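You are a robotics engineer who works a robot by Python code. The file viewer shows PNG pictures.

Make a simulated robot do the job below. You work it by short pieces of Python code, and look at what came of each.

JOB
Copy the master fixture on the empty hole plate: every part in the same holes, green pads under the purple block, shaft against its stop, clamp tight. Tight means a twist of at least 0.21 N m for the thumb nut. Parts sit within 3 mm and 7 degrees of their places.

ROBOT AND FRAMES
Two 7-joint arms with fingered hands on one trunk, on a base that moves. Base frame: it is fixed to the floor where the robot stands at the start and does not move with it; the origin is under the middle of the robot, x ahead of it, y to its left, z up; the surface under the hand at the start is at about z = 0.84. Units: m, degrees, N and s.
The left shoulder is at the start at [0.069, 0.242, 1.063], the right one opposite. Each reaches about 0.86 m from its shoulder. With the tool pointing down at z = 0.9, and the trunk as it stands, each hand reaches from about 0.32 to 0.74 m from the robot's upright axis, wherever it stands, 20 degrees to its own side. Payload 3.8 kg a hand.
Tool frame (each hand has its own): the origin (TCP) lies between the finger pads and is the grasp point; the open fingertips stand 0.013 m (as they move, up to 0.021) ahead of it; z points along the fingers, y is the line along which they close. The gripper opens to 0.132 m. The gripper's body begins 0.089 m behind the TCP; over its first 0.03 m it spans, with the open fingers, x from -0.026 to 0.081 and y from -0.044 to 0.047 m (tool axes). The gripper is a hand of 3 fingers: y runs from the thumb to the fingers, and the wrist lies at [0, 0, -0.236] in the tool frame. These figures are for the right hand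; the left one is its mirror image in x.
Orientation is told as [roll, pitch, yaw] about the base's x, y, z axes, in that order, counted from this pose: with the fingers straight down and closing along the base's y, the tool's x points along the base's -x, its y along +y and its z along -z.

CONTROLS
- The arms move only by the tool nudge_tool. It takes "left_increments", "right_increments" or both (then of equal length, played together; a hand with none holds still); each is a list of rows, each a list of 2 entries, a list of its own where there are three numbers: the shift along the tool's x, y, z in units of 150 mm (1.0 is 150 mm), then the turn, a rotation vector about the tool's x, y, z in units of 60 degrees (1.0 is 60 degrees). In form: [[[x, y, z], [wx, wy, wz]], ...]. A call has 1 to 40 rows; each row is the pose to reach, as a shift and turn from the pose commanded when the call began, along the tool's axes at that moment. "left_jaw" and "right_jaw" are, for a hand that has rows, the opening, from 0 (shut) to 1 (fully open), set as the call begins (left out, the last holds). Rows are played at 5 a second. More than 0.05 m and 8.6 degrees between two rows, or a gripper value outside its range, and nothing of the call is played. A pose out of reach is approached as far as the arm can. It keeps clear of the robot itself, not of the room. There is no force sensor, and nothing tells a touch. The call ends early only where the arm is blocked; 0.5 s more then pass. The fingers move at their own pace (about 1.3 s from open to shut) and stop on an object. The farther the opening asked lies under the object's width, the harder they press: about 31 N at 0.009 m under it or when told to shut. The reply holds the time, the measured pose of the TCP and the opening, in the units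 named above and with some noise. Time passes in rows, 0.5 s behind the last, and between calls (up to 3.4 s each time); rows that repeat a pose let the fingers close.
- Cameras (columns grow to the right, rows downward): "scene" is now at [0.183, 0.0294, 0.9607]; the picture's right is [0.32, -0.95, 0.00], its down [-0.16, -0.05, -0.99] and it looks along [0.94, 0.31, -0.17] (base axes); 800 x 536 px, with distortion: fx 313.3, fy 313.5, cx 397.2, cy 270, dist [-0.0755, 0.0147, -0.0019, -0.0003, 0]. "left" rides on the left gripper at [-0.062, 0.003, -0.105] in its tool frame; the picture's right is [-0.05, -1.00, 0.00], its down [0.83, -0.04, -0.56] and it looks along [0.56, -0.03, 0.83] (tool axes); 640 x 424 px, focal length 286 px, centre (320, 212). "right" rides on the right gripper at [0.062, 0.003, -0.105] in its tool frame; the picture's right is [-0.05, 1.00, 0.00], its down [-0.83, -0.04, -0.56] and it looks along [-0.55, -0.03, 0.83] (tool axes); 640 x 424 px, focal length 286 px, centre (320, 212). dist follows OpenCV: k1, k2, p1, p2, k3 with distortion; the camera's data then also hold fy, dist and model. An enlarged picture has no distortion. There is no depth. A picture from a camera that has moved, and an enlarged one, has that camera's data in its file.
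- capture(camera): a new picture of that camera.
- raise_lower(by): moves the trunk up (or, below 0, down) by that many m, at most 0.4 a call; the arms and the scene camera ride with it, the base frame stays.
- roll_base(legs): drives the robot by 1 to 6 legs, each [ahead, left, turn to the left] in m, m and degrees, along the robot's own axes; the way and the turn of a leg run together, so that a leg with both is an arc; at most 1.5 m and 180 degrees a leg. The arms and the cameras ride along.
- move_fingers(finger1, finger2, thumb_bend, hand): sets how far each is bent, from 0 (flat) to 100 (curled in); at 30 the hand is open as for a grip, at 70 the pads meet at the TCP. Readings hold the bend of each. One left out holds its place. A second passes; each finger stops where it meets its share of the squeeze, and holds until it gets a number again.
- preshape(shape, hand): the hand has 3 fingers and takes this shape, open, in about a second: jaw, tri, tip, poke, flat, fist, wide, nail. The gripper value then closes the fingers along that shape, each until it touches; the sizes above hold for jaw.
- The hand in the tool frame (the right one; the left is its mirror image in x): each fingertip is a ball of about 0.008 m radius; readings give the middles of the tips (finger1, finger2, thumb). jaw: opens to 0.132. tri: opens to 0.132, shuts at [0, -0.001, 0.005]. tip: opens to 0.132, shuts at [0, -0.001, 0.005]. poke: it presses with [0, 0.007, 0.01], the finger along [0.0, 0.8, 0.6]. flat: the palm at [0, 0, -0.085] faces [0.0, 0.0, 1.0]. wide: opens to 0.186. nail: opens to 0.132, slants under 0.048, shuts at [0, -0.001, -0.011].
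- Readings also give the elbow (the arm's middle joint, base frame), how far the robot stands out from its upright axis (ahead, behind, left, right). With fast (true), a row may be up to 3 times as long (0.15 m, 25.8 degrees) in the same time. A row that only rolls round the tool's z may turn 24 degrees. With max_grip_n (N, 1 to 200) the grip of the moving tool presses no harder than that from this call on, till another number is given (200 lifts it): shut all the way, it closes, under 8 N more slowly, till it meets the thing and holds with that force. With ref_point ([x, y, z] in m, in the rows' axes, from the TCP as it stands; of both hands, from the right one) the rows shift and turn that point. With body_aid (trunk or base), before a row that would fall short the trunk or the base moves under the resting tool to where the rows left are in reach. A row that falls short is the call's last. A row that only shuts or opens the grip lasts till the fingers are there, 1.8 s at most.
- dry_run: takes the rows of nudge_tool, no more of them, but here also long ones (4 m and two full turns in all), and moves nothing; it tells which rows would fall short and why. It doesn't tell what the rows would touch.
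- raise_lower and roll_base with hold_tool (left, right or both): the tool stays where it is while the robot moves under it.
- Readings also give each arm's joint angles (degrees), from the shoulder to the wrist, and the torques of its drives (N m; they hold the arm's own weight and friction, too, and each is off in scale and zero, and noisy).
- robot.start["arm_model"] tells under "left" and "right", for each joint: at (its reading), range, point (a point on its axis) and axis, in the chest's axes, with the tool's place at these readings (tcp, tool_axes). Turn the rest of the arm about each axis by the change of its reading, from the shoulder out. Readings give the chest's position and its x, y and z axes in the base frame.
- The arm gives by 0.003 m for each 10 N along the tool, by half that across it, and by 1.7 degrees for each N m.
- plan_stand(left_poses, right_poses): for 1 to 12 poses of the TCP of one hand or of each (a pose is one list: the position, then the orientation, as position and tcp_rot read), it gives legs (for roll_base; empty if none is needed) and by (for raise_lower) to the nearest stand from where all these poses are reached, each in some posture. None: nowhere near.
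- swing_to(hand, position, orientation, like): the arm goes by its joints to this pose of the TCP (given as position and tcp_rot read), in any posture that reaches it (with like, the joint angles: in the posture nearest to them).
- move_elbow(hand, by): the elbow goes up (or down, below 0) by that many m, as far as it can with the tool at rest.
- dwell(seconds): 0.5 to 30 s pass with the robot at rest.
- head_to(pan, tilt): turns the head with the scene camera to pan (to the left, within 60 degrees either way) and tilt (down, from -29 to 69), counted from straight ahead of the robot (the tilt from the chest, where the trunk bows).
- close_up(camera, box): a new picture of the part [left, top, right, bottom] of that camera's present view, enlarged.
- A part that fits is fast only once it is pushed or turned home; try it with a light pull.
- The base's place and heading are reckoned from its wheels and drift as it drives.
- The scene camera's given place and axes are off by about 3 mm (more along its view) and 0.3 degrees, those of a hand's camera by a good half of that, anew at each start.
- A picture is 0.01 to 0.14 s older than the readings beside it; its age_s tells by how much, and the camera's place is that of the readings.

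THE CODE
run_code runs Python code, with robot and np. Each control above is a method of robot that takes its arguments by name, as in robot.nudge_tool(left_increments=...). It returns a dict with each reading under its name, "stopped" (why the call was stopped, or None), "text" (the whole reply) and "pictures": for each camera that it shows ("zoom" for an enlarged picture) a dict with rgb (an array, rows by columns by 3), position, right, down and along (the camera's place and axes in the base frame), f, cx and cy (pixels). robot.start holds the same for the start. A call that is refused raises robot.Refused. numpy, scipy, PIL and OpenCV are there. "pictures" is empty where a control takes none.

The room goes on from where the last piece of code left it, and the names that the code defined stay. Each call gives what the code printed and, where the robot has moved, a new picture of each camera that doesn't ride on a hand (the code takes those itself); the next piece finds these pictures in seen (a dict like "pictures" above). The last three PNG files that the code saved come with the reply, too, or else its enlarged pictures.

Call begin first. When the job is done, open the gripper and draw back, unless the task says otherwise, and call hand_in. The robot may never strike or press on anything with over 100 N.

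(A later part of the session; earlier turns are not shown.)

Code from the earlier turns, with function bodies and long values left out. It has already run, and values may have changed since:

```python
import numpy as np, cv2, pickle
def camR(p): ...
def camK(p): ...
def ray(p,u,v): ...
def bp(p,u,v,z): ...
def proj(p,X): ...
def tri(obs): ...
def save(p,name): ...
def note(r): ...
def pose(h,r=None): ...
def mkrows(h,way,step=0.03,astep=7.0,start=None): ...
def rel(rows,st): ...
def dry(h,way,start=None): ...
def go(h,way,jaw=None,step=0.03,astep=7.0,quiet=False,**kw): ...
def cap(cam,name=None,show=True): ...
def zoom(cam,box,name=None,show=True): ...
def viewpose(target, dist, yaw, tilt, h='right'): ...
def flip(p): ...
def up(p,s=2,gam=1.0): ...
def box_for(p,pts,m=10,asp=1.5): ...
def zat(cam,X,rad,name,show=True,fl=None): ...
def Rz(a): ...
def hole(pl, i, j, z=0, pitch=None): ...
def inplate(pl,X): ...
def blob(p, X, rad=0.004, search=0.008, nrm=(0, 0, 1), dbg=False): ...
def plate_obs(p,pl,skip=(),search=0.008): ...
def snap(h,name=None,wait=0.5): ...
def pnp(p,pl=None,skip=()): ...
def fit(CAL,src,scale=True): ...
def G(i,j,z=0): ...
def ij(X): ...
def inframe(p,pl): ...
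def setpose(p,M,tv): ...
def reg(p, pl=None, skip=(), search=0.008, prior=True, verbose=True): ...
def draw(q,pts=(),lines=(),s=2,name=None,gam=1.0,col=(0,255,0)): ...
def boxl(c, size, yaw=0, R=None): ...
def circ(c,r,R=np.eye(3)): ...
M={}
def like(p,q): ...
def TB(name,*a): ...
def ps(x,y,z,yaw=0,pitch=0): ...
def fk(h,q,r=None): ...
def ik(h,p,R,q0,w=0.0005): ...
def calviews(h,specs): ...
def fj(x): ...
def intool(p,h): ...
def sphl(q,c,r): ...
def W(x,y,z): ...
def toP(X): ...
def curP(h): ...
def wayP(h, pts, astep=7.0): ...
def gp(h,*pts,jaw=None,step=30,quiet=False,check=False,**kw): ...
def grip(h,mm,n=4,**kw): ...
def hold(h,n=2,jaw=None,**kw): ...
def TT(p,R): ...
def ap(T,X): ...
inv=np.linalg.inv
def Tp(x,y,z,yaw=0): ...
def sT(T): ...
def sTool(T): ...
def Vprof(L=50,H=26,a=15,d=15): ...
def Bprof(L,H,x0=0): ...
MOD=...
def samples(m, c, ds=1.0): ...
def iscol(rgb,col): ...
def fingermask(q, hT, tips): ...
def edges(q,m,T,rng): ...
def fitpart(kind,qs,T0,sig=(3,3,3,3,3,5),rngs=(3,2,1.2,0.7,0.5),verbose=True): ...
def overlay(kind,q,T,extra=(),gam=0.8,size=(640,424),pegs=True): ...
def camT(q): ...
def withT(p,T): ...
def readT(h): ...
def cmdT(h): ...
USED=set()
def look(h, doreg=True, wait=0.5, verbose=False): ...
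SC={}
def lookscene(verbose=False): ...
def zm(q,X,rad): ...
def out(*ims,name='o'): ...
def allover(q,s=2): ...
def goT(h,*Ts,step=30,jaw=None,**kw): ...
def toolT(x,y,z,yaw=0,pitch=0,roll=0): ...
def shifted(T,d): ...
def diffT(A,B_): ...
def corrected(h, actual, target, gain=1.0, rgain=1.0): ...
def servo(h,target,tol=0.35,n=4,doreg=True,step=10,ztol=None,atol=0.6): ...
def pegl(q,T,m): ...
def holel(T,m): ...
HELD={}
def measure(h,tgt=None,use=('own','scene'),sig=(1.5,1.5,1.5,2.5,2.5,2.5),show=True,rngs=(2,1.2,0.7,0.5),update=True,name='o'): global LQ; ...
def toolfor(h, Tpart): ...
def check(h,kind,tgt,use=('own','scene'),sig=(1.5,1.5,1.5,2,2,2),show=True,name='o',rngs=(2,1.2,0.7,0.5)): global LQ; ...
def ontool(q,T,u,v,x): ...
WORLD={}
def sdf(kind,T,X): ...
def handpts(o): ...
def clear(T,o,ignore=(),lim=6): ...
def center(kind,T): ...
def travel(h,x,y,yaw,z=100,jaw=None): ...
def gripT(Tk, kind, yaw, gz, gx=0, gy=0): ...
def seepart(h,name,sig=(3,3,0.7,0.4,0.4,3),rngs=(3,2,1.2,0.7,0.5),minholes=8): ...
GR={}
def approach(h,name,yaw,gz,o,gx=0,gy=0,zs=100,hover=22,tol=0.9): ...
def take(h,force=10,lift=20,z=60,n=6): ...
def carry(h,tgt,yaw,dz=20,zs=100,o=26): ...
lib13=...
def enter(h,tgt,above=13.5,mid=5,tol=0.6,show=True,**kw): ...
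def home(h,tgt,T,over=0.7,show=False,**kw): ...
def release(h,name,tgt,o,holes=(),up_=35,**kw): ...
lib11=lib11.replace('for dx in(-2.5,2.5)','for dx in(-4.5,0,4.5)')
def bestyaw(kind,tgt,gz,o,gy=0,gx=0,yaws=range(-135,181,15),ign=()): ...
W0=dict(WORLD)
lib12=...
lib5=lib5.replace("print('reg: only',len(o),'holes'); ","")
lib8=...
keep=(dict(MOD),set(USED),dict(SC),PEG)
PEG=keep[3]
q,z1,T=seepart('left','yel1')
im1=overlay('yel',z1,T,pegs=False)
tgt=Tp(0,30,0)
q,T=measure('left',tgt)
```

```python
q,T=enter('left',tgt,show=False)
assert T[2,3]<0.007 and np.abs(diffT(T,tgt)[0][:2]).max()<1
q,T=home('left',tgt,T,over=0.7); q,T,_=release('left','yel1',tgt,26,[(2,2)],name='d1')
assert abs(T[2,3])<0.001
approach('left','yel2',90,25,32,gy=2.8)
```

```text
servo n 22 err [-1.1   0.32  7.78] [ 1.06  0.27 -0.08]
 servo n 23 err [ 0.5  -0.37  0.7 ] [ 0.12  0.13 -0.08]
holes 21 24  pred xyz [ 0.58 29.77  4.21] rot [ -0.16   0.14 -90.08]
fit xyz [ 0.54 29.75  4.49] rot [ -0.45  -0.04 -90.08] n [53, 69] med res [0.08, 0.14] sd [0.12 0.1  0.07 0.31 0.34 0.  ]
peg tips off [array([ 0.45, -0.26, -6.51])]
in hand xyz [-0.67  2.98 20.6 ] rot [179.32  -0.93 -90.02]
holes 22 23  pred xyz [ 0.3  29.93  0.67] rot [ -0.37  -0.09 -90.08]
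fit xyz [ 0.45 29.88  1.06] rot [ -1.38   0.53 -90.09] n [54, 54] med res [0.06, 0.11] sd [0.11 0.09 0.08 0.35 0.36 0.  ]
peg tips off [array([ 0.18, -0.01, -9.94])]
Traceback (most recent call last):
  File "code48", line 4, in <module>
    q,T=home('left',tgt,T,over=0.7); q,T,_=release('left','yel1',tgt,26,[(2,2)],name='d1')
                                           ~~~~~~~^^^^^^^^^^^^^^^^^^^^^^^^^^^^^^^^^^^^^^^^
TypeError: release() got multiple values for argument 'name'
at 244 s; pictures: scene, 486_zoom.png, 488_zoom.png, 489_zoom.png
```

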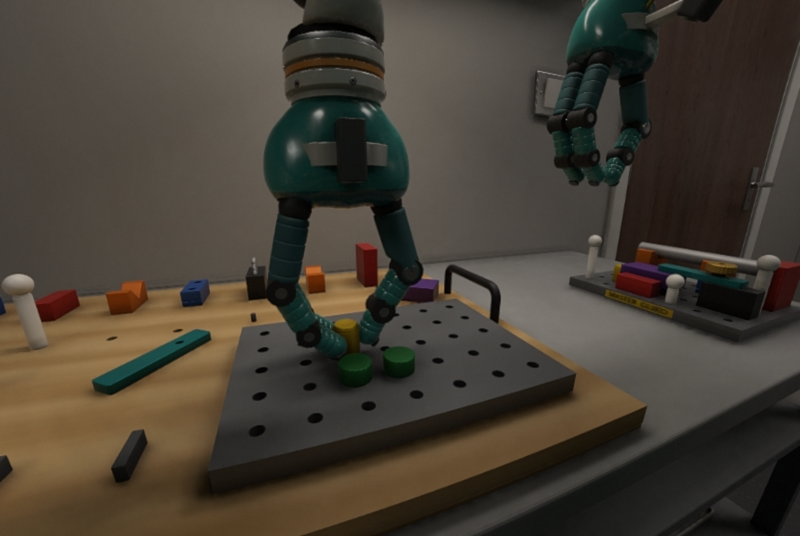

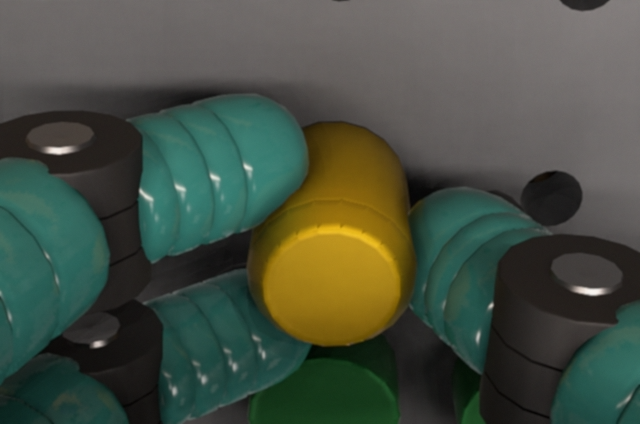

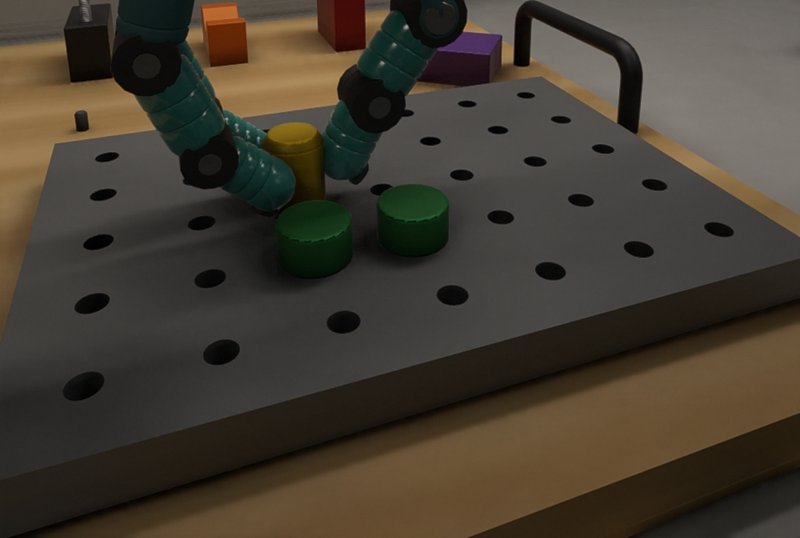

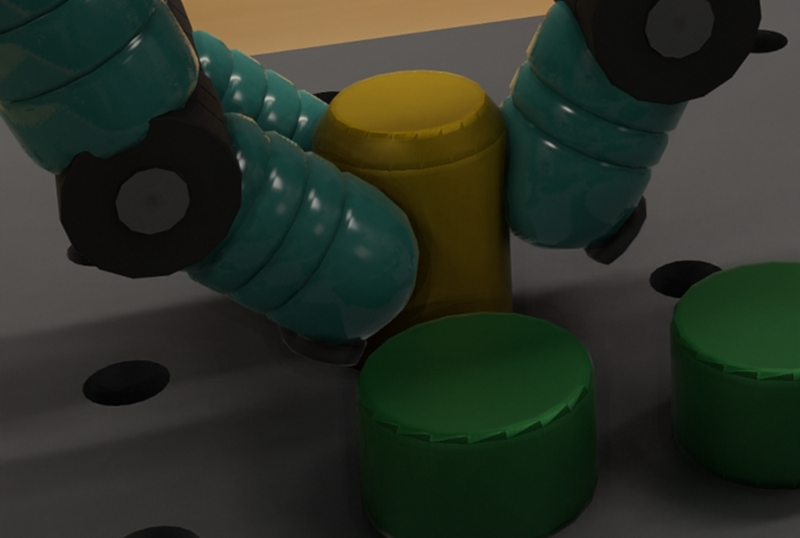

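```python
lib13=lib13.replace("def release(h,name,tgt","def release(h,part,tgt").replace("WORLD[name]=(kind,tgt)","WORLD[part]=(kind,tgt)"); exec(lib13); open('lib13.py','w').write(lib13)
q,T,_=release('left','yel1',tgt,26,[(2,2)],name='d1')
assert abs(T[2,3])<0.0012
approach('left','yel2',90,25,32,gy=2.8)
```

```text
opening 24.3 tips [[-12.4, 20.6, 5.5], [12.1, 21.3, 5.7], [0.8, -21.6, 3.6]]
fit xyz [ 0.39 29.79  1.17] rot [-0.09 -0.62  0.  ] n [118, 98] med res [0.08, 0.08] sd [0.09 0.06 0.06 0.21 0.26 0.  ]
  off target [ 0.39 -0.21  1.17] [-0.09 -0.62 -0.  ]
fit xyz [ 49.03 352.   -16.18] rot [0.22 0.12 0.  ] n [107] med res [0.05] sd [0.08 0.15 0.32 0.25 0.22 0.  ]
fit xyz [ 48.82 350.79 -15.54] rot [0.49 0.25 0.  ] n [97] med res [0.08] sd [0.09 0.17 0.33 0.28 0.26 0.  ]
 grip err [1.  0.7 4.8] [-0.3 -0.   0.1] holes 0
fit xyz [ 49.54 351.31 -16.08] rot [0.31 0.25 0.  ] n [98] med res [0.08] sd [0.1  0.17 0.29 0.26 0.26 0.  ]
 grip err [-0.3 -0.4 -1. ] [-0.3 -0.   0.1] holes 0
fit xyz [ 50.08 350.82 -15.93] rot [0.31 0.33 0.  ] n [96] med res [0.08] sd [0.1  0.18 0.29 0.28 0.26 0.  ]
 grip err [0.1 0.8 0.3] [-0.3 -0.   0.1] holes 0
open 0.0302 q [116.  81. -96. 116. -81.  73.  58.]
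at 258 s; pictures: scene, d1.png, o.png
```

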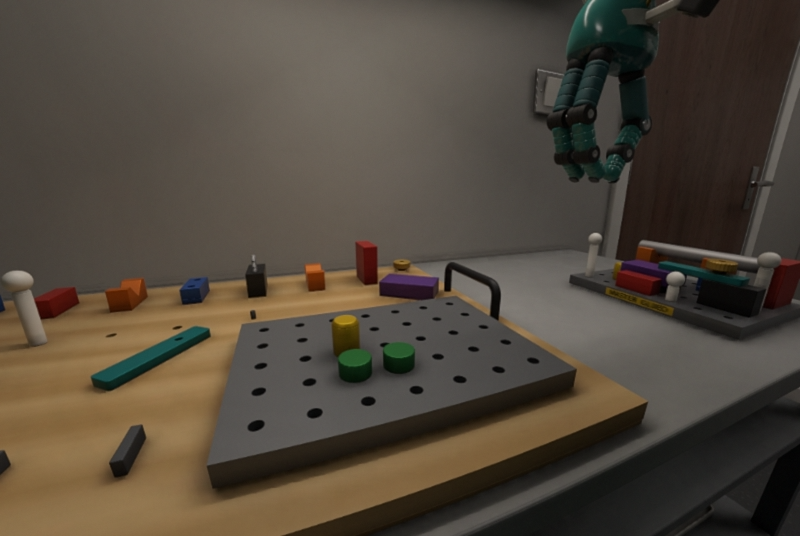

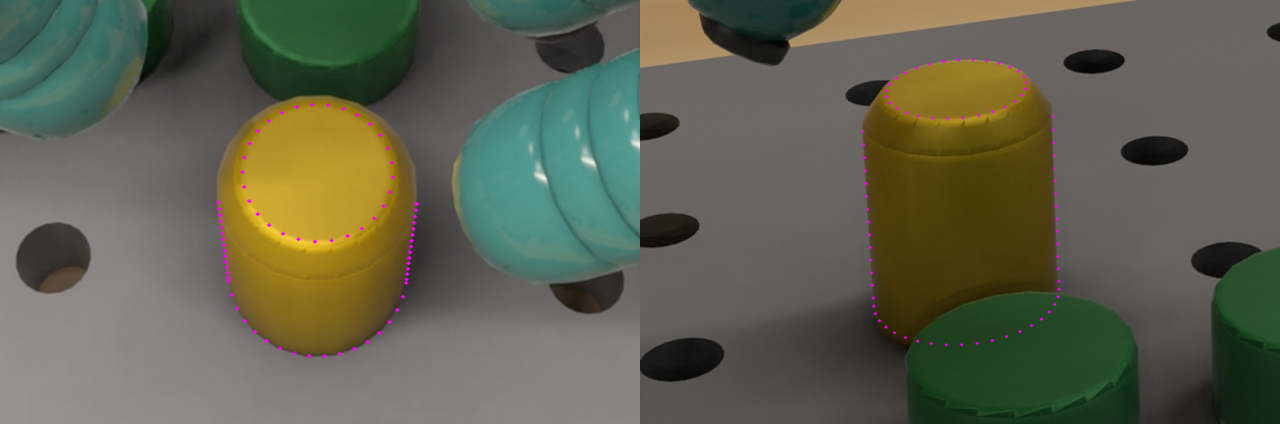

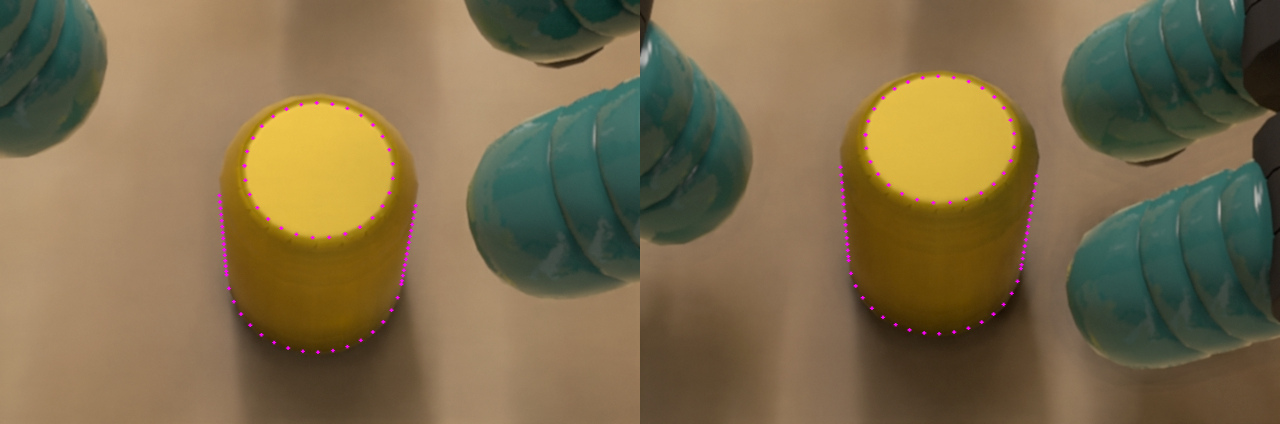

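```python
UM={k:up(M[k],2) for k in ('m1z','m2z','m3z','m4z')}
for xy in ((-30,60),(0,30),(0,0)):
    fitpart('yel',list(UM.values()),Tp(*xy,0),sig=(1.5,1.5,1.5,.5,.5,1),rngs=(2,1.2,0.8))
save(up(LQ[1],1.5,0.6),'d1.png')
```

```text
fit xyz [-29.62  60.03  -0.04] rot [0.43 0.11 0.  ] n [55, 99, 119, 74] med res [0.66, 0.2, 0.34, 0.22] sd [0.07 0.06 0.12 0.21 0.21 0.  ]
fit xyz [-0.19 29.94  1.69] rot [0.15 0.14 0.  ] n [99, 71, 33, 75] med res [0.35, 0.2, 0.12, 0.57] sd [0.09 0.11 0.1  0.32 0.3  0.  ]
fit xyz [-0.17  0.13  1.88] rot [ 0.24 -0.09 -0.  ] n [110, 64, 29, 74] med res [0.34, 0.3, 0.12, 0.27] sd [0.08 0.12 0.1  0.33 0.27 0.  ]
at 258 s; pictures: d1.png
```

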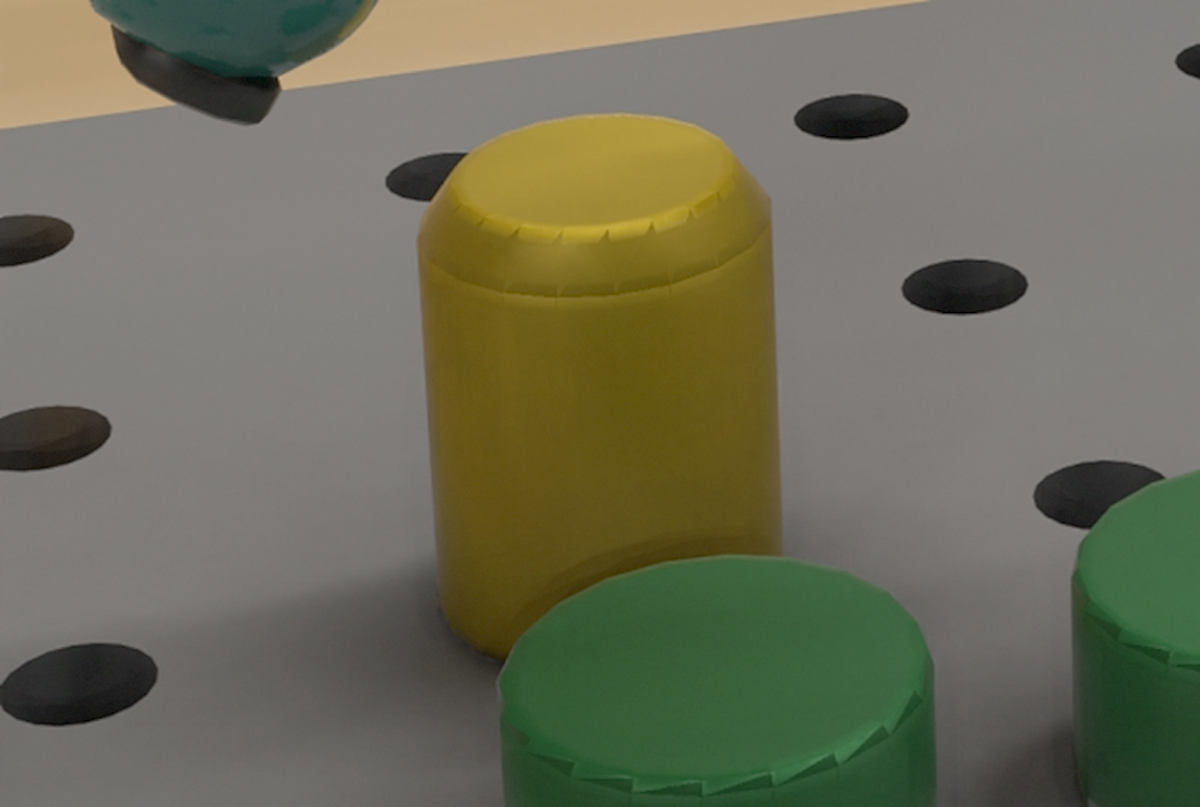

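```python
MOD['yel']['prims']=[('cyl',0,0,10,0.7,23,0),('ring',0,0,7.35,26.1)]
lib11=lib11.replace("z1=25 if","z1=26 if"); exec(lib11.replace('WORLD={}','')); open('lib11.py','w').write(lib11)
q,z1,T=seepart('left','yel2'); GR['left']=('yel2','yel',inv(q['toolT'])@T)
take('left')
tgt=Tp(0,0,0); carry('left',tgt,90,dz=24,o=22)
q,T=measure('left',tgt); print(sT(HELD['left'][1]))
for dz in (0,2,4):
    Tt=toolfor('left',shifted(tgt,[0,0,dz])); print(dz,[clear(Tt,o,['plate']) for o in (11.5,18,22)])
```

```text
fit xyz [ 50.07 350.92 -16.45] rot [-0.    0.37  0.  ] n [96] med res [0.08] sd [0.11 0.17 0.3  0.26 0.27 0.  ]
opening 11.2 tips [[-11.6, 13.5, 5.2], [12.4, 13.4, 4.7], [0.1, -12.9, 3.3]]
lifted, opening 11.2
clearance at seat {'pad1': 4.2, 'pad2': 0.5, 'yel1': 5.8}
holes 16 26  pred xyz [-0.2   1.35 24.79] rot [0.39 0.35 0.06]
fit xyz [ 0.46  1.53 25.38] rot [-0.24 -0.05  0.06] n [61, 42] med res [0.09, 0.08] sd [0.11 0.11 0.09 0.37 0.36 0.  ]
peg tips off [array([ 0.47,  1.48, 14.38])]
xyz [ 0.28  2.25 25.28] rot [179.67   0.03 -89.92]
0 [{'pad2': 4.7, 'yel1': 3.2}, {'pad1': 5.3, 'pad2': 1.8, 'yel1': 5.1}, {'pad1': 3.9, 'pad2': 0.0}]
2 [{'pad2': 4.9, 'yel1': 3.2}, {'pad1': 5.5, 'pad2': 2.1, 'yel1': 5.1}, {'pad1': 4.2, 'pad2': 0.5}]
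4 [{'pad2': 5.5, 'yel1': 3.2}, {'pad2': 3.0, 'yel1': 5.1}, {'pad1': 4.9, 'pad2': 1.8}]
at 268 s; pictures: scene, o.png
```

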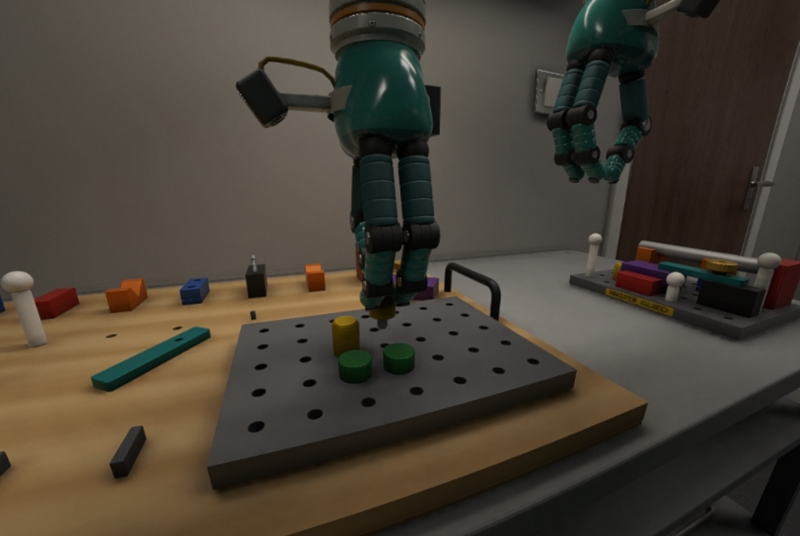

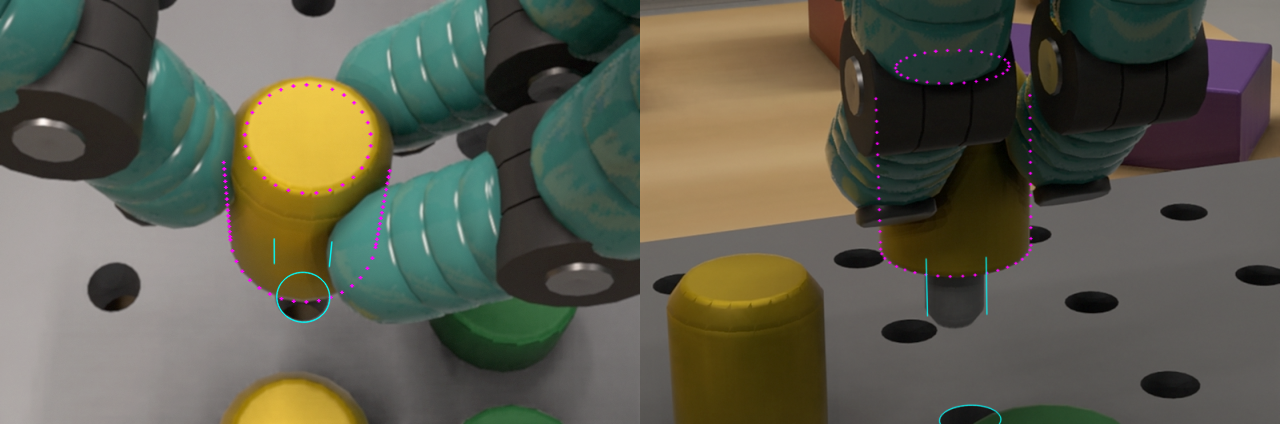

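```python
q,T=enter('left',tgt,show=False)
assert T[2,3]<0.007 and np.abs(diffT(T,tgt)[0][:2]).max()<1
q,T=home('left',tgt,T,over=-0.5); q,T,_=release('left','yel2',tgt,19.5,[(3,2)],name='d1',up_=40)
assert abs(T[2,3])<0.0012
approach('left','yel3',90,24,32,gy=2.5)
```

```text
servo n 16 err [ 0.53  1.63 12.05] [-0.25 -0.08  0.16]
 servo n 16 err [-0.94 -0.69 -0.34] [-0.23 -0.06 -0.35]
 servo n 16 err [ 0.36 -0.08 -0.4 ] [ 0.25 -0.25  0.15]
holes 17 24  pred xyz [ 0.01 -0.47  5.65] rot [ 0.24 -0.23  0.05]
fit xyz [ 0.06 -0.48  5.75] rot [-0.27 -0.66  0.05] n [60, 40] med res [0.06, 0.16] sd [0.1  0.11 0.11 0.34 0.36 0.  ]
peg tips off [array([ 0.19, -0.53, -5.24])]
in hand xyz [ 0.29  2.2  25.17] rot [179.16   0.45 -89.93]
holes 18 24  pred xyz [0.25 0.07 0.06] rot [-0.3  -0.65  0.07]
fit xyz [ 0.16 -0.02  0.29] rot [-0.85 -0.41  0.07] n [60, 24] med res [0.12, 0.12] sd [0.11 0.13 0.22 0.34 0.39 0.  ]
peg tips off [array([  0.24,  -0.18, -10.71])]
opening 17.4 tips [[-12.7, 17.2, 5.4], [11.7, 16.5, 5.6], [0.2, -17.8, 4.3]]
fit xyz [ 0.53 -0.16 -0.11] rot [-0.13 -0.07  0.  ] n [118, 101] med res [0.07, 0.08] sd [0.07 0.07 0.08 0.22 0.22 0.  ]
  off target [ 0.53 -0.16 -0.11] [-0.13 -0.07 -0.  ]
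fit xyz [130.   409.24 -16.5 ] rot [0.06 0.06 0.  ] n [109] med res [0.09] sd [0.09 0.15 0.32 0.24 0.23 0.  ]
fit xyz [128.83 409.19 -16.07] rot [0.07 0.12 0.  ] n [90] med res [0.05] sd [0.11 0.16 0.29 0.26 0.27 0.  ]
 grip err [-0.2  1.   5.5] [-0.  -0.  -0.2] holes 0
fit xyz [130.99 409.99 -16.33] rot [0.04 0.13 0.  ] n [90] med res [0.06] sd [0.11 0.17 0.28 0.26 0.28 0.  ]
 grip err [-0.  -0.5  0. ] [-0.  -0.  -0.2] holes 0
open 0.0308 q [113.  78. -95.  95. -78.  75.  39.]
at 288 s; pictures: scene, d1.png, o.png
```

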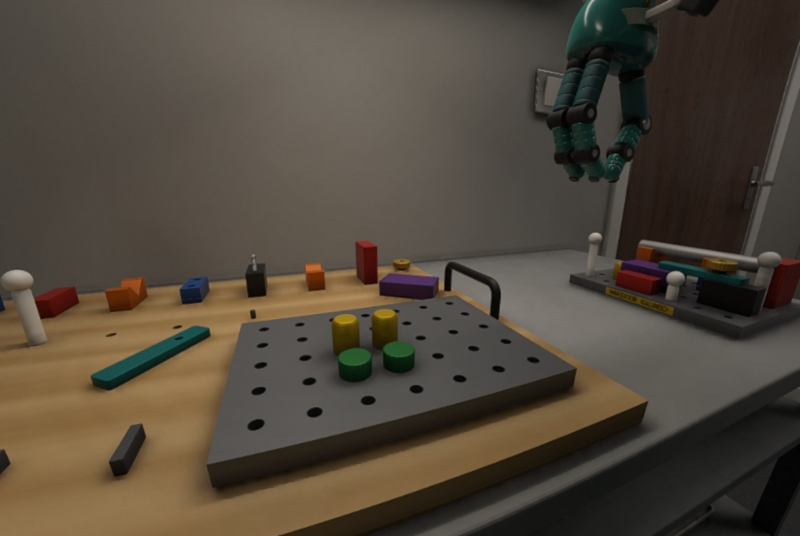

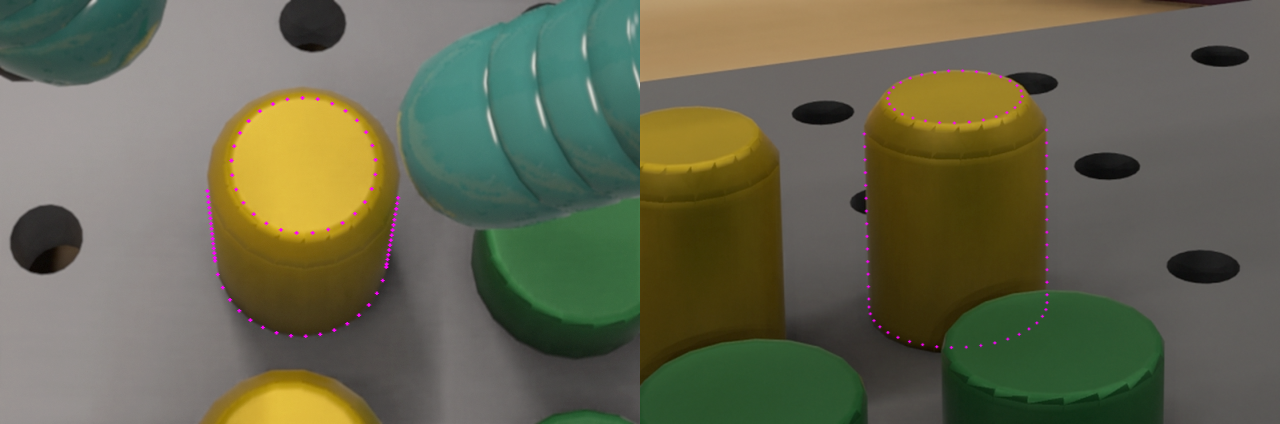

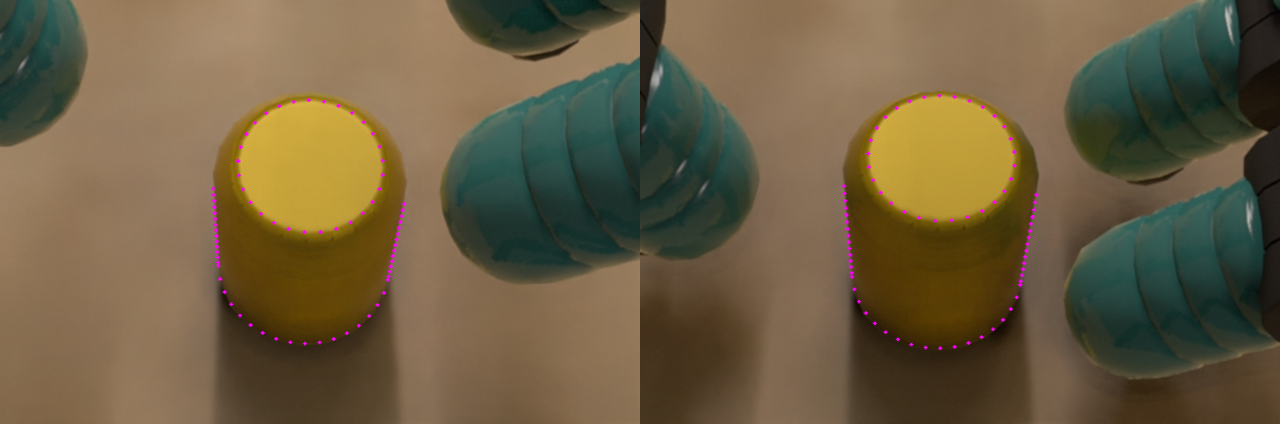

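```python
take('left')
tgt=Tp(-30,60,0); carry('left',tgt,90,dz=22,o=24)
q,T=measure('left',tgt,name='d1'); print(sT(HELD['left'][1]))
assert np.abs(diffT(T,shifted(tgt,[0,0,22]))[0]).max()<3 and min(len(z['e']) for z in LQ)>20
q,T=enter('left',tgt,show=False)
assert T[2,3]<0.007 and np.abs(diffT(T,tgt)[0][:2]).max()<1
q,T=home('left',tgt,T,over=0); q,T,_=release('left','yel3',tgt,24,[(1,1)],up_=40)
```

```text
opening 10.6 tips [[-12.6, 13.9, 4.8], [12.0, 12.9, 5.8], [0.0, -14.4, 3.4]]
lifted, opening 10.6
clearance at seat {}
holes 21 23  pred xyz [-31.    60.09  23.71] rot [ 0.1  -0.11 -0.09]
fit xyz [-30.63  60.51  24.99] rot [ 0.9  -0.09 -0.09] n [69, 39] med res [0.05, 0.1] sd [0.1  0.11 0.08 0.28 0.27 0.  ]
peg tips off [array([-0.62,  0.68, 13.99])]
xyz [-0.89  2.09 22.76] rot [-179.2    -0.02  -90.22]
 servo n 21 err [-0.61  0.18 11.52] [ 0.89 -0.09 -0.31]
 servo n 21 err [ 0.51  0.15 -1.1 ] [-0.03 -0.1   0.18]
holes 19 19  pred xyz [-29.17  59.76   4.68] rot [-0.04 -0.04  0.37]
fit xyz [-29.58  59.77   4.88] rot [-0.24  0.97  0.37] n [71, 35] med res [0.04, 0.11] sd [0.1  0.11 0.09 0.29 0.27 0.  ]
peg tips off [array([ 0.24, -0.28, -6.12])]
in hand xyz [-0.9   2.5  22.56] rot [-179.4    -1.03  -90.23]
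holes 19 20  pred xyz [-29.83  60.42   0.1 ] rot [-0.25  0.95  0.37]
fit xyz [-29.65  59.94  -0.07] rot [-1.12  0.39  0.38] n [69, 32] med res [0.04, 0.11] sd [0.1  0.13 0.1  0.32 0.28 0.  ]
peg tips off [array([  0.28,  -0.27, -11.07])]
opening 22.8 tips [[-11.8, 21.3, 5.9], [12.6, 20.7, 5.1], [-0.1, -21.6, 4.0]]
fit xyz [-29.47  60.11  -0.16] rot [-0.09 -0.01  0.  ] n [118, 118] med res [0.08, 0.12] sd [0.08 0.06 0.08 0.21 0.23 0.  ]
  off target [ 0.53  0.11 -0.16] [-0.09 -0.01 -0.  ]
at 308 s; pictures: scene, d1.png, o.png
```

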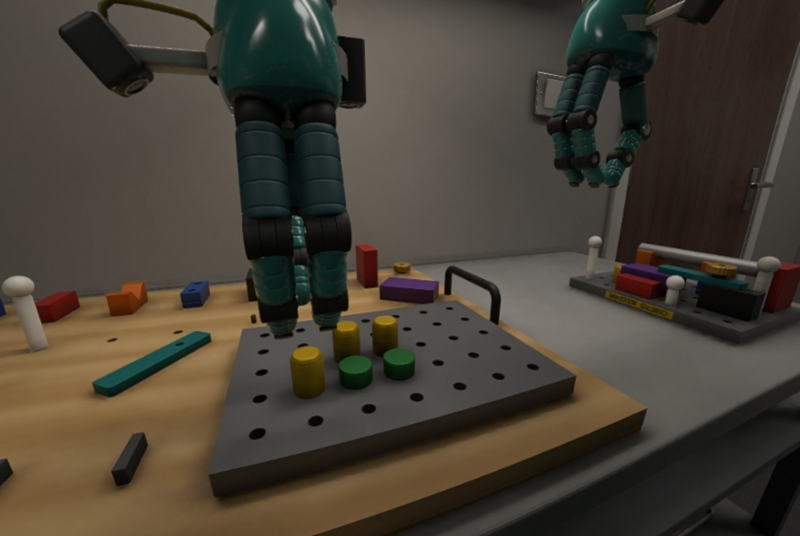

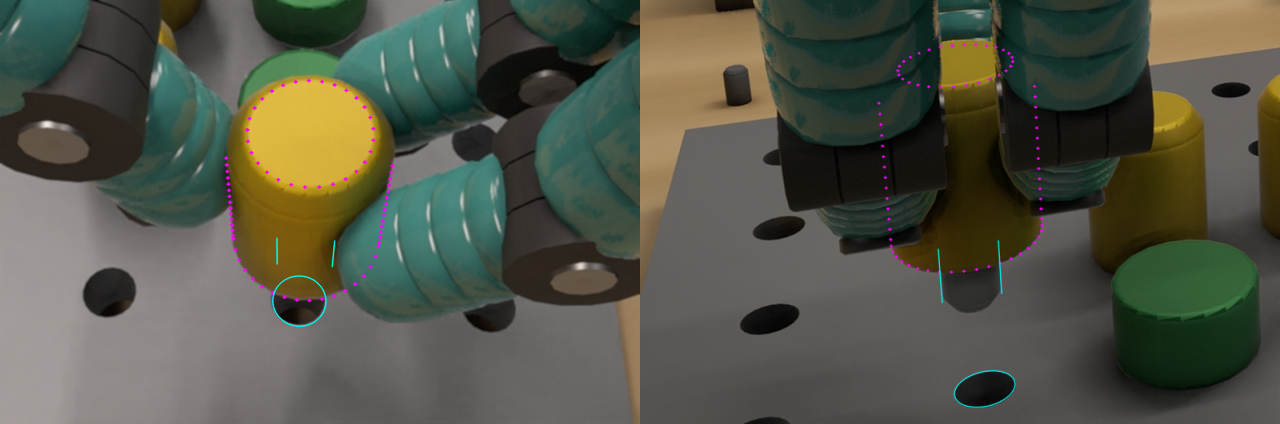

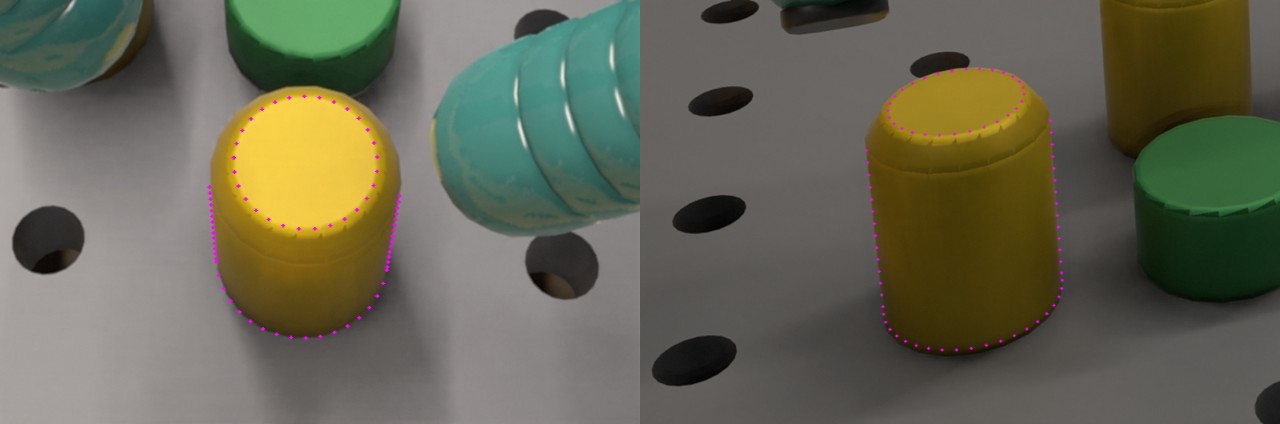

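```python
MOD['blue']['prims']=[('prism',Bprof(50,20),22)]
approach('left','blue1',0,20,36,gy=0)
```

```text
fit xyz [224.35 179.54 -17.09] rot [-0.06 -0.29 -0.05] n [174] med res [0.04] sd [0.11 0.11 0.19 0.32 0.19 0.11]
fit xyz [222.81 180.39 -16.96] rot [-0.08 -0.11  0.01] n [163] med res [0.03] sd [0.12 0.1  0.17 0.31 0.19 0.11]
 grip err [ 0.3 -0.1  4.6] [ 0.3 -0.2 -0. ] holes 0
fit xyz [224.15 180.32 -17.64] rot [-0.06 -0.2  -0.02] n [179] med res [0.05] sd [0.11 0.1  0.17 0.3  0.18 0.11]
 grip err [ 0.2  0.  -1.3] [ 0.3 -0.2 -0. ] holes 0
fit xyz [224.13 179.38 -17.22] rot [ 0.04 -0.17 -0.01] n [186] med res [0.04] sd [0.11 0.1  0.16 0.29 0.17 0.11]
 grip err [-0.3  0.1  0.3] [ 0.3 -0.2 -0. ] holes 0
open 0.0339 q [112.  35. -84.  58. -82.  84. -44.]
at 318 s; pictures: scene, o.png
```

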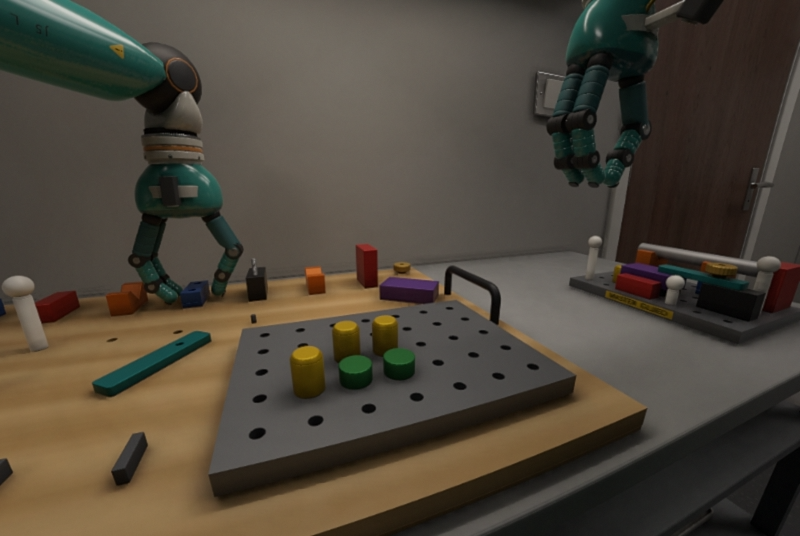

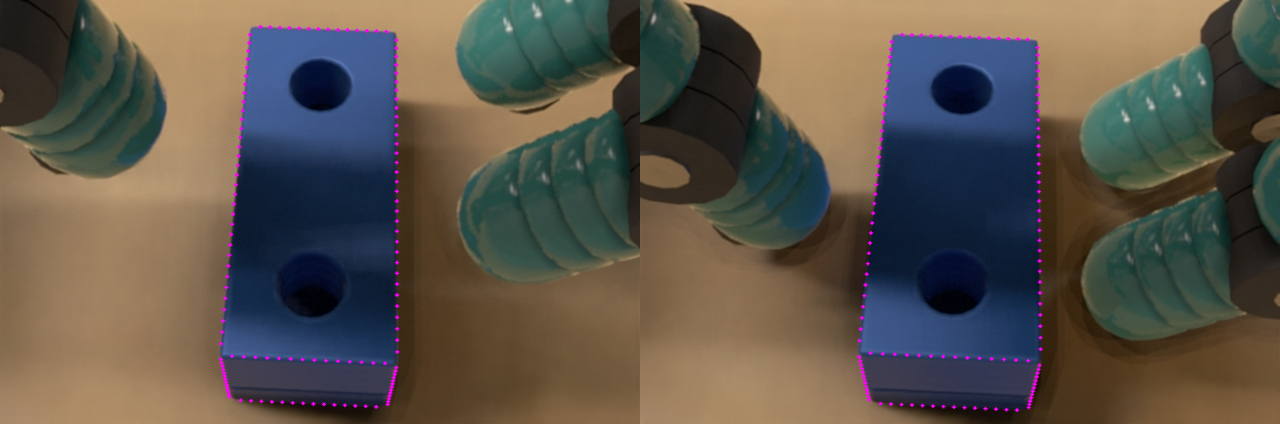

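```python
take('left',force=14)
tgt=Tp(45,-30,0); carry('left',tgt,0,dz=22,o=34)
q,T=measure('left',tgt); print(sT(HELD['left'][1]))
```

```text
opening 16.2 tips [[-13.3, 16.8, 7.0], [12.1, 16.8, 5.2], [0.1, -17.0, 4.1]]
lifted, opening 16.3
clearance at seat {'plate': 3.2}
holes 16 23  pred xyz [ 43.32 -29.76  21.96] rot [-0.43  0.05 -0.03]
fit xyz [ 43.59 -29.56  23.36] rot [-0.45  0.77 -1.05] n [99, 157] med res [0.13, 0.09] sd [0.09 0.07 0.05 0.23 0.13 0.12]
peg tips off [array([-1.56,  0.63, 12.56]), array([-1.56,  0.08, 12.16])]
xyz [-0.53 -0.06 18.93] rot [ 179.68   -0.92 -178.98]
at 328 s; pictures: scene, o.png
```

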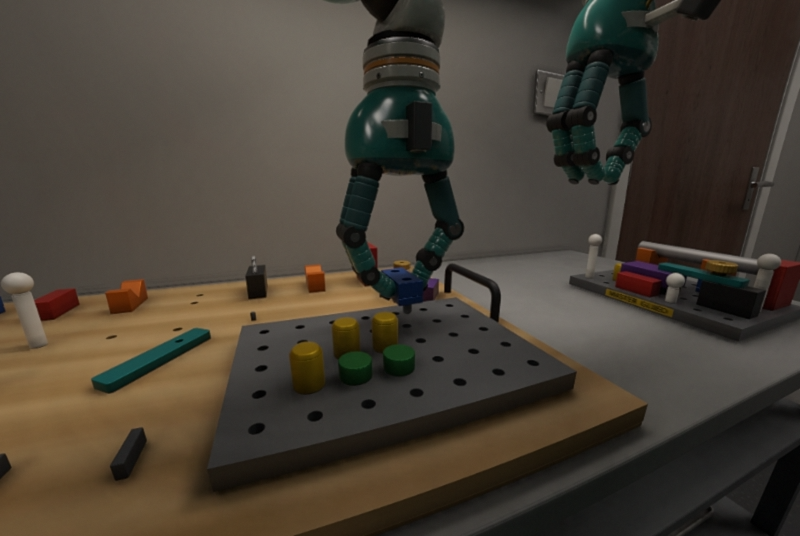

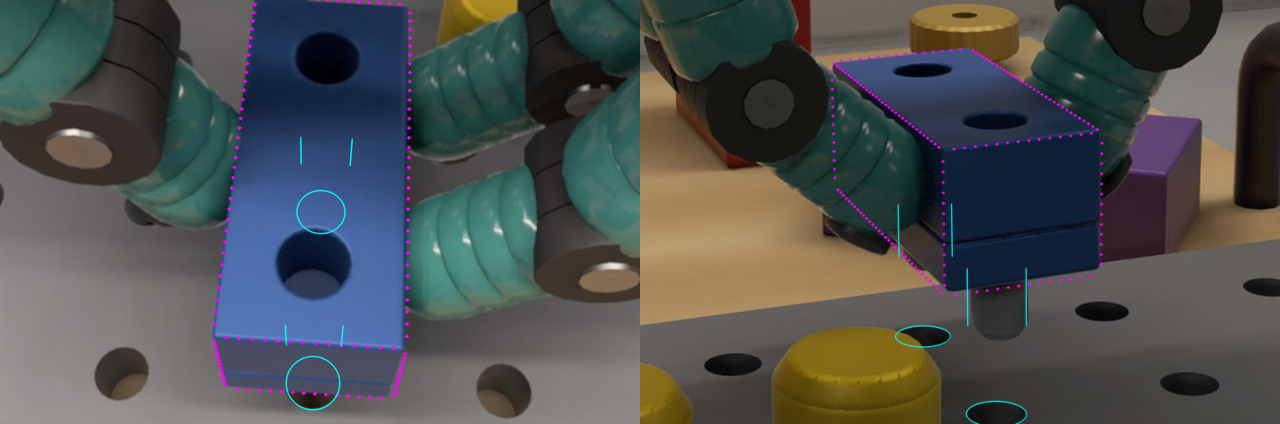

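```python
q,T=enter('left',tgt,show=False)
assert T[2,3]<0.007 and np.abs(diffT(T,tgt)[0][:2]).max()<1
q,T=home('left',tgt,T,over=0.5); q,T,_=release('left','blue1',tgt,34,[(4,3),(4,4)],up_=35,name='d1')
assert abs(T[2,3])<0.0012
approach('left','blue2',0,20.5,36,gy=0)
```

```text
servo n 16 err [-1.08  0.63  9.92] [-0.43  0.77 -1.04]
 servo n 15 err [0.92 0.16 1.32] [ 0.13  0.06 -0.18]
 servo n 15 err [ 0.4  -0.12 -0.33] [ 0.11  0.05 -0.18]
holes 16 21  pred xyz [ 45.21 -29.9    4.4 ] rot [ 0.14  0.07 -0.19]
fit xyz [ 45.27 -29.88   4.4 ] rot [ 0.51  0.28 -0.03] n [150, 165] med res [0.16, 0.09] sd [0.07 0.06 0.05 0.21 0.12 0.11]
peg tips off [array([ 0.21,  0.23, -6.53]), array([ 0.21,  0.21, -6.67])]
in hand xyz [-0.59 -0.04 18.94] rot [-179.95   -1.12 -179.13]
holes 15 21  pred xyz [ 45.15 -29.84  -0.  ] rot [ 0.5   0.29 -0.02]
fit xyz [ 44.93 -29.91   0.02] rot [ 0.43  0.28 -0.3 ] n [157, 175] med res [0.09, 0.09] sd [0.06 0.06 0.04 0.21 0.12 0.11]
peg tips off [array([ -0.13,   0.25, -10.9 ]), array([ -0.13,   0.1 , -11.05])]
opening 32.9 tips [[-12.3, 25.1, 4.4], [12.3, 24.3, 5.0], [-0.4, -25.6, 5.3]]
fit xyz [ 44.93 -30.12  -0.18] rot [ 0.42 -0.05 -0.37] n [204, 210] med res [0.23, 0.07] sd [0.05 0.06 0.04 0.2  0.1  0.1 ]
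  off target [-0.07 -0.12 -0.18] [ 0.42 -0.05 -0.37]
fit xyz [224.54 405.08 -17.63] rot [-0.12 -0.53  0.1 ] n [173] med res [0.1] sd [0.18 0.11 0.26 0.33 0.26 0.13]
fit xyz [222.58 405.01 -17.  ] rot [-0.07 -0.34  0.13] n [157] med res [0.04] sd [0.17 0.11 0.22 0.32 0.23 0.13]
 grip err [-0.3 -0.2  4.4] [ 0.  -0.  -0.2] holes 0
fit xyz [223.98 405.36 -16.73] rot [-0.01 -0.16  0.23] n [174] med res [0.04] sd [0.14 0.1  0.19 0.31 0.2  0.12]
 grip err [0.1 0.6 0. ] [ 0.  -0.  -0.2] holes 0
open 0.0353 q [106.  62. -85.  66. -80.  82. -64.]
at 348 s; pictures: scene, d1.png, o.png
```

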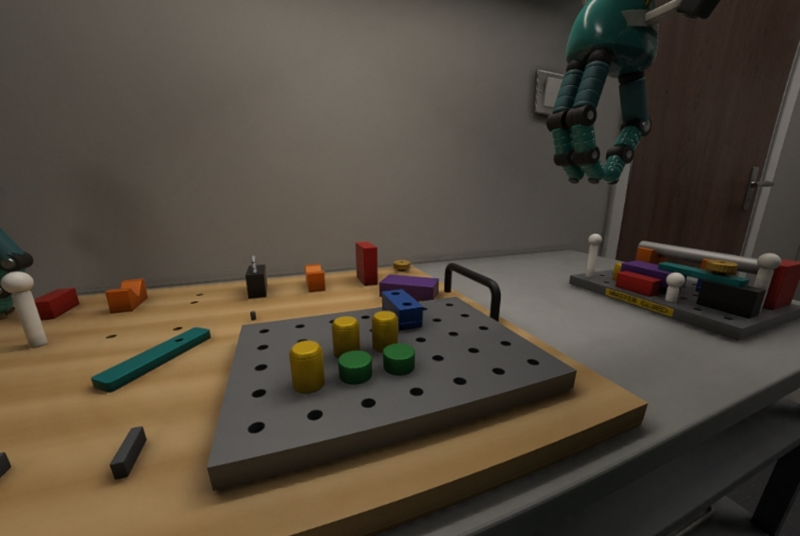

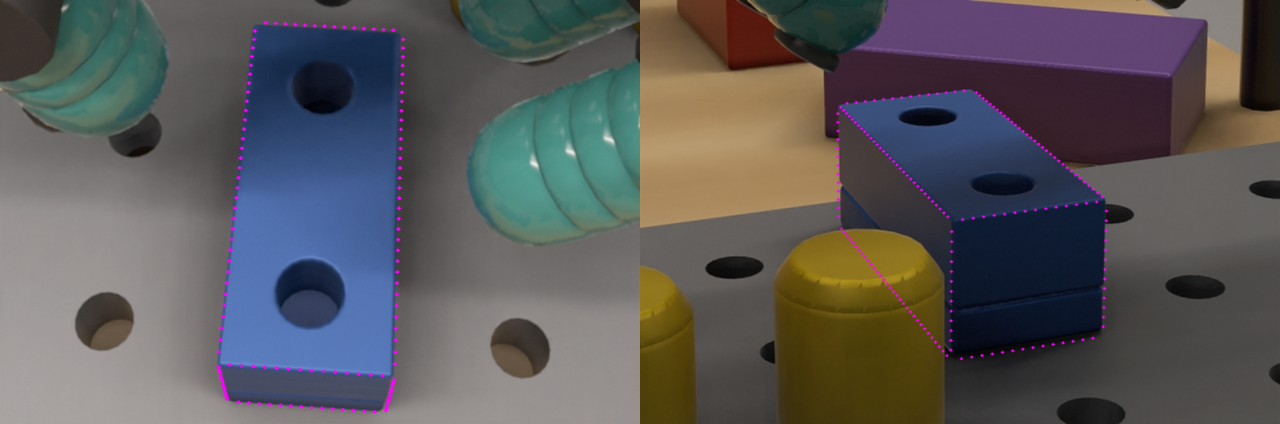

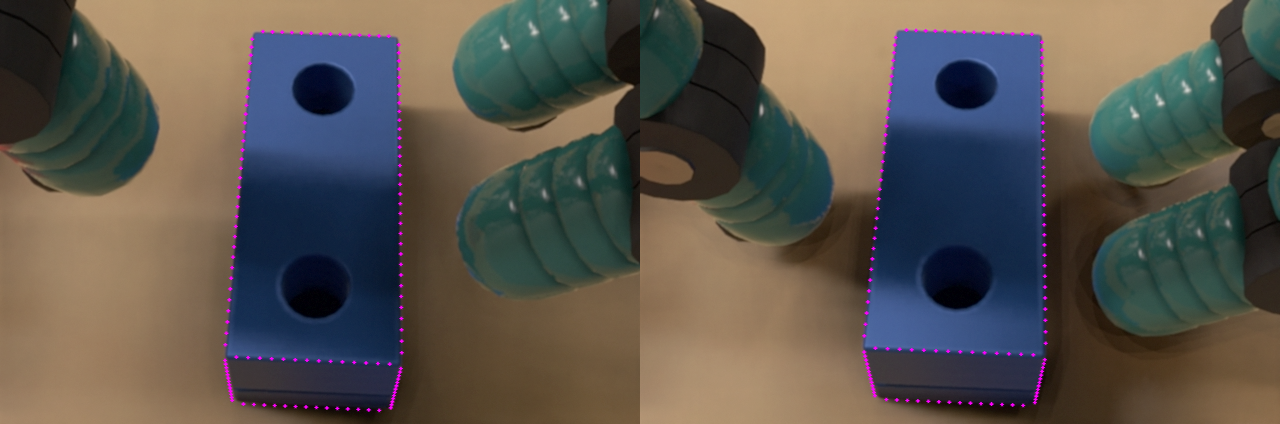

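```python
MOD['blue']['prims']=[('prism',Bprof(49.6,19.8),21.6)]
take('left',force=14)
tgt=Tp(45,60,0); carry('left',tgt,0,dz=22,o=34)
q,T=measure('left',tgt,name='d1'); print(sT(HELD['left'][1]))
assert np.abs(diffT(T,shifted(tgt,[0,0,22]))[0]).max()<3.5 and min(len(z['e']) for z in LQ)>60
q,T=enter('left',tgt,show=False)
assert T[2,3]<0.007 and np.abs(diffT(T,tgt)[0][:2]).max()<1
q,T=home('left',tgt,T,over=0.5); q,T,_=release('left','blue2',tgt,34,[(1,3),(1,4)],up_=35,name='d2')
assert abs(T[2,3])<0.0012
MOD['V']['prims']=[('prism',Vprof(49.6,25.8),21.6)]
approach('left','V2',0,13+5,36,gy=0)
```

```text
opening 16.6 tips [[-11.7, 17.3, 4.9], [12.2, 17.1, 5.1], [-0.4, -17.1, 4.1]]
lifted, opening 16.6
clearance at seat {'plate': 3.4}
holes 12 20  pred xyz [45.06 60.7  22.14] rot [-0.09 -0.06  0.07]
fit xyz [45.53 61.42 23.33] rot [-0.87  0.12  0.31] n [97, 121] med res [0.04, 0.04] sd [0.06 0.09 0.05 0.31 0.11 0.11]
peg tips off [array([ 0.51,  1.17, 12.36]), array([ 0.51,  1.34, 12.3 ])]
xyz [-0.4   0.09 19.36] rot [179.23  -0.18 179.51]
 servo n 12 err [0.64 1.76 9.9 ] [-0.87  0.12  0.32]
 servo n 11 err [0.36 0.01 1.27] [ 0.13 -0.26 -0.2 ]
 servo n 11 err [-0.84 -0.46 -0.38] [0.28 0.21 0.31]
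 servo n 11 err [0.28 0.08 0.11] [-0.36 -0.08 -0.2 ]
holes 10 19  pred xyz [45.28 60.15  4.83] rot [-0.34 -0.08 -0.18]
fit xyz [45.14 60.07  4.88] rot [-0.13  0.17 -0.39] n [152, 122] med res [0.05, 0.07] sd [0.05 0.07 0.05 0.26 0.11 0.09]
peg tips off [array([ 0.11,  0.15, -6.07]), array([ 0.11, -0.06, -6.16])]
in hand xyz [-0.27  0.02 19.31] rot [179.43  -0.42 179.72]
holes 12 19  pred xyz [45.09 59.99 -0.18] rot [-0.11  0.16 -0.43]
fit xyz [45.13 60.01 -0.07] rot [ 0.04 -0.15 -0.48] n [153, 102] med res [0.06, 0.04] sd [0.05 0.07 0.05 0.25 0.1  0.08]
peg tips off [array([  0.16,   0.15, -11.11]), array([  0.16,  -0.1 , -11.03])]
opening 34.8 tips [[-12.2, 25.5, 4.9], [11.6, 25.0, 5.4], [-0.3, -26.0, 4.4]]
fit xyz [45.1  60.   -0.03] rot [ 0.03 -0.13 -0.51] n [198, 178] med res [0.04, 0.07] sd [0.04 0.07 0.05 0.23 0.1  0.07]
  off target [ 0.1   0.   -0.03] [ 0.03 -0.13 -0.51]
fit xyz [225.85 255.55 -15.81] rot [ 0.15 -0.97  0.03] n [274] med res [0.08] sd [0.09 0.07 0.16 0.2  0.17 0.1 ]
fit xyz [225.04 255.05 -15.34] rot [ 0.21 -0.74  0.06] n [275] med res [0.06] sd [0.1  0.07 0.13 0.2  0.15 0.1 ]
 grip err [-0.1  1.1  3.7] [0.3 0.1 0.1] holes 0
fit xyz [225.06 254.99 -15.62] rot [ 0.25 -0.72  0.04] n [275] med res [0.07] sd [0.1  0.07 0.12 0.21 0.14 0.1 ]
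 grip err [ 0.3  0.6 -0.4] [0.3 0.1 0.1] holes 0
open 0.0362 q [109.  45. -84.  63. -82.  84. -49.]
at 378 s; pictures: scene, d1.png, d2.png, o.png
```

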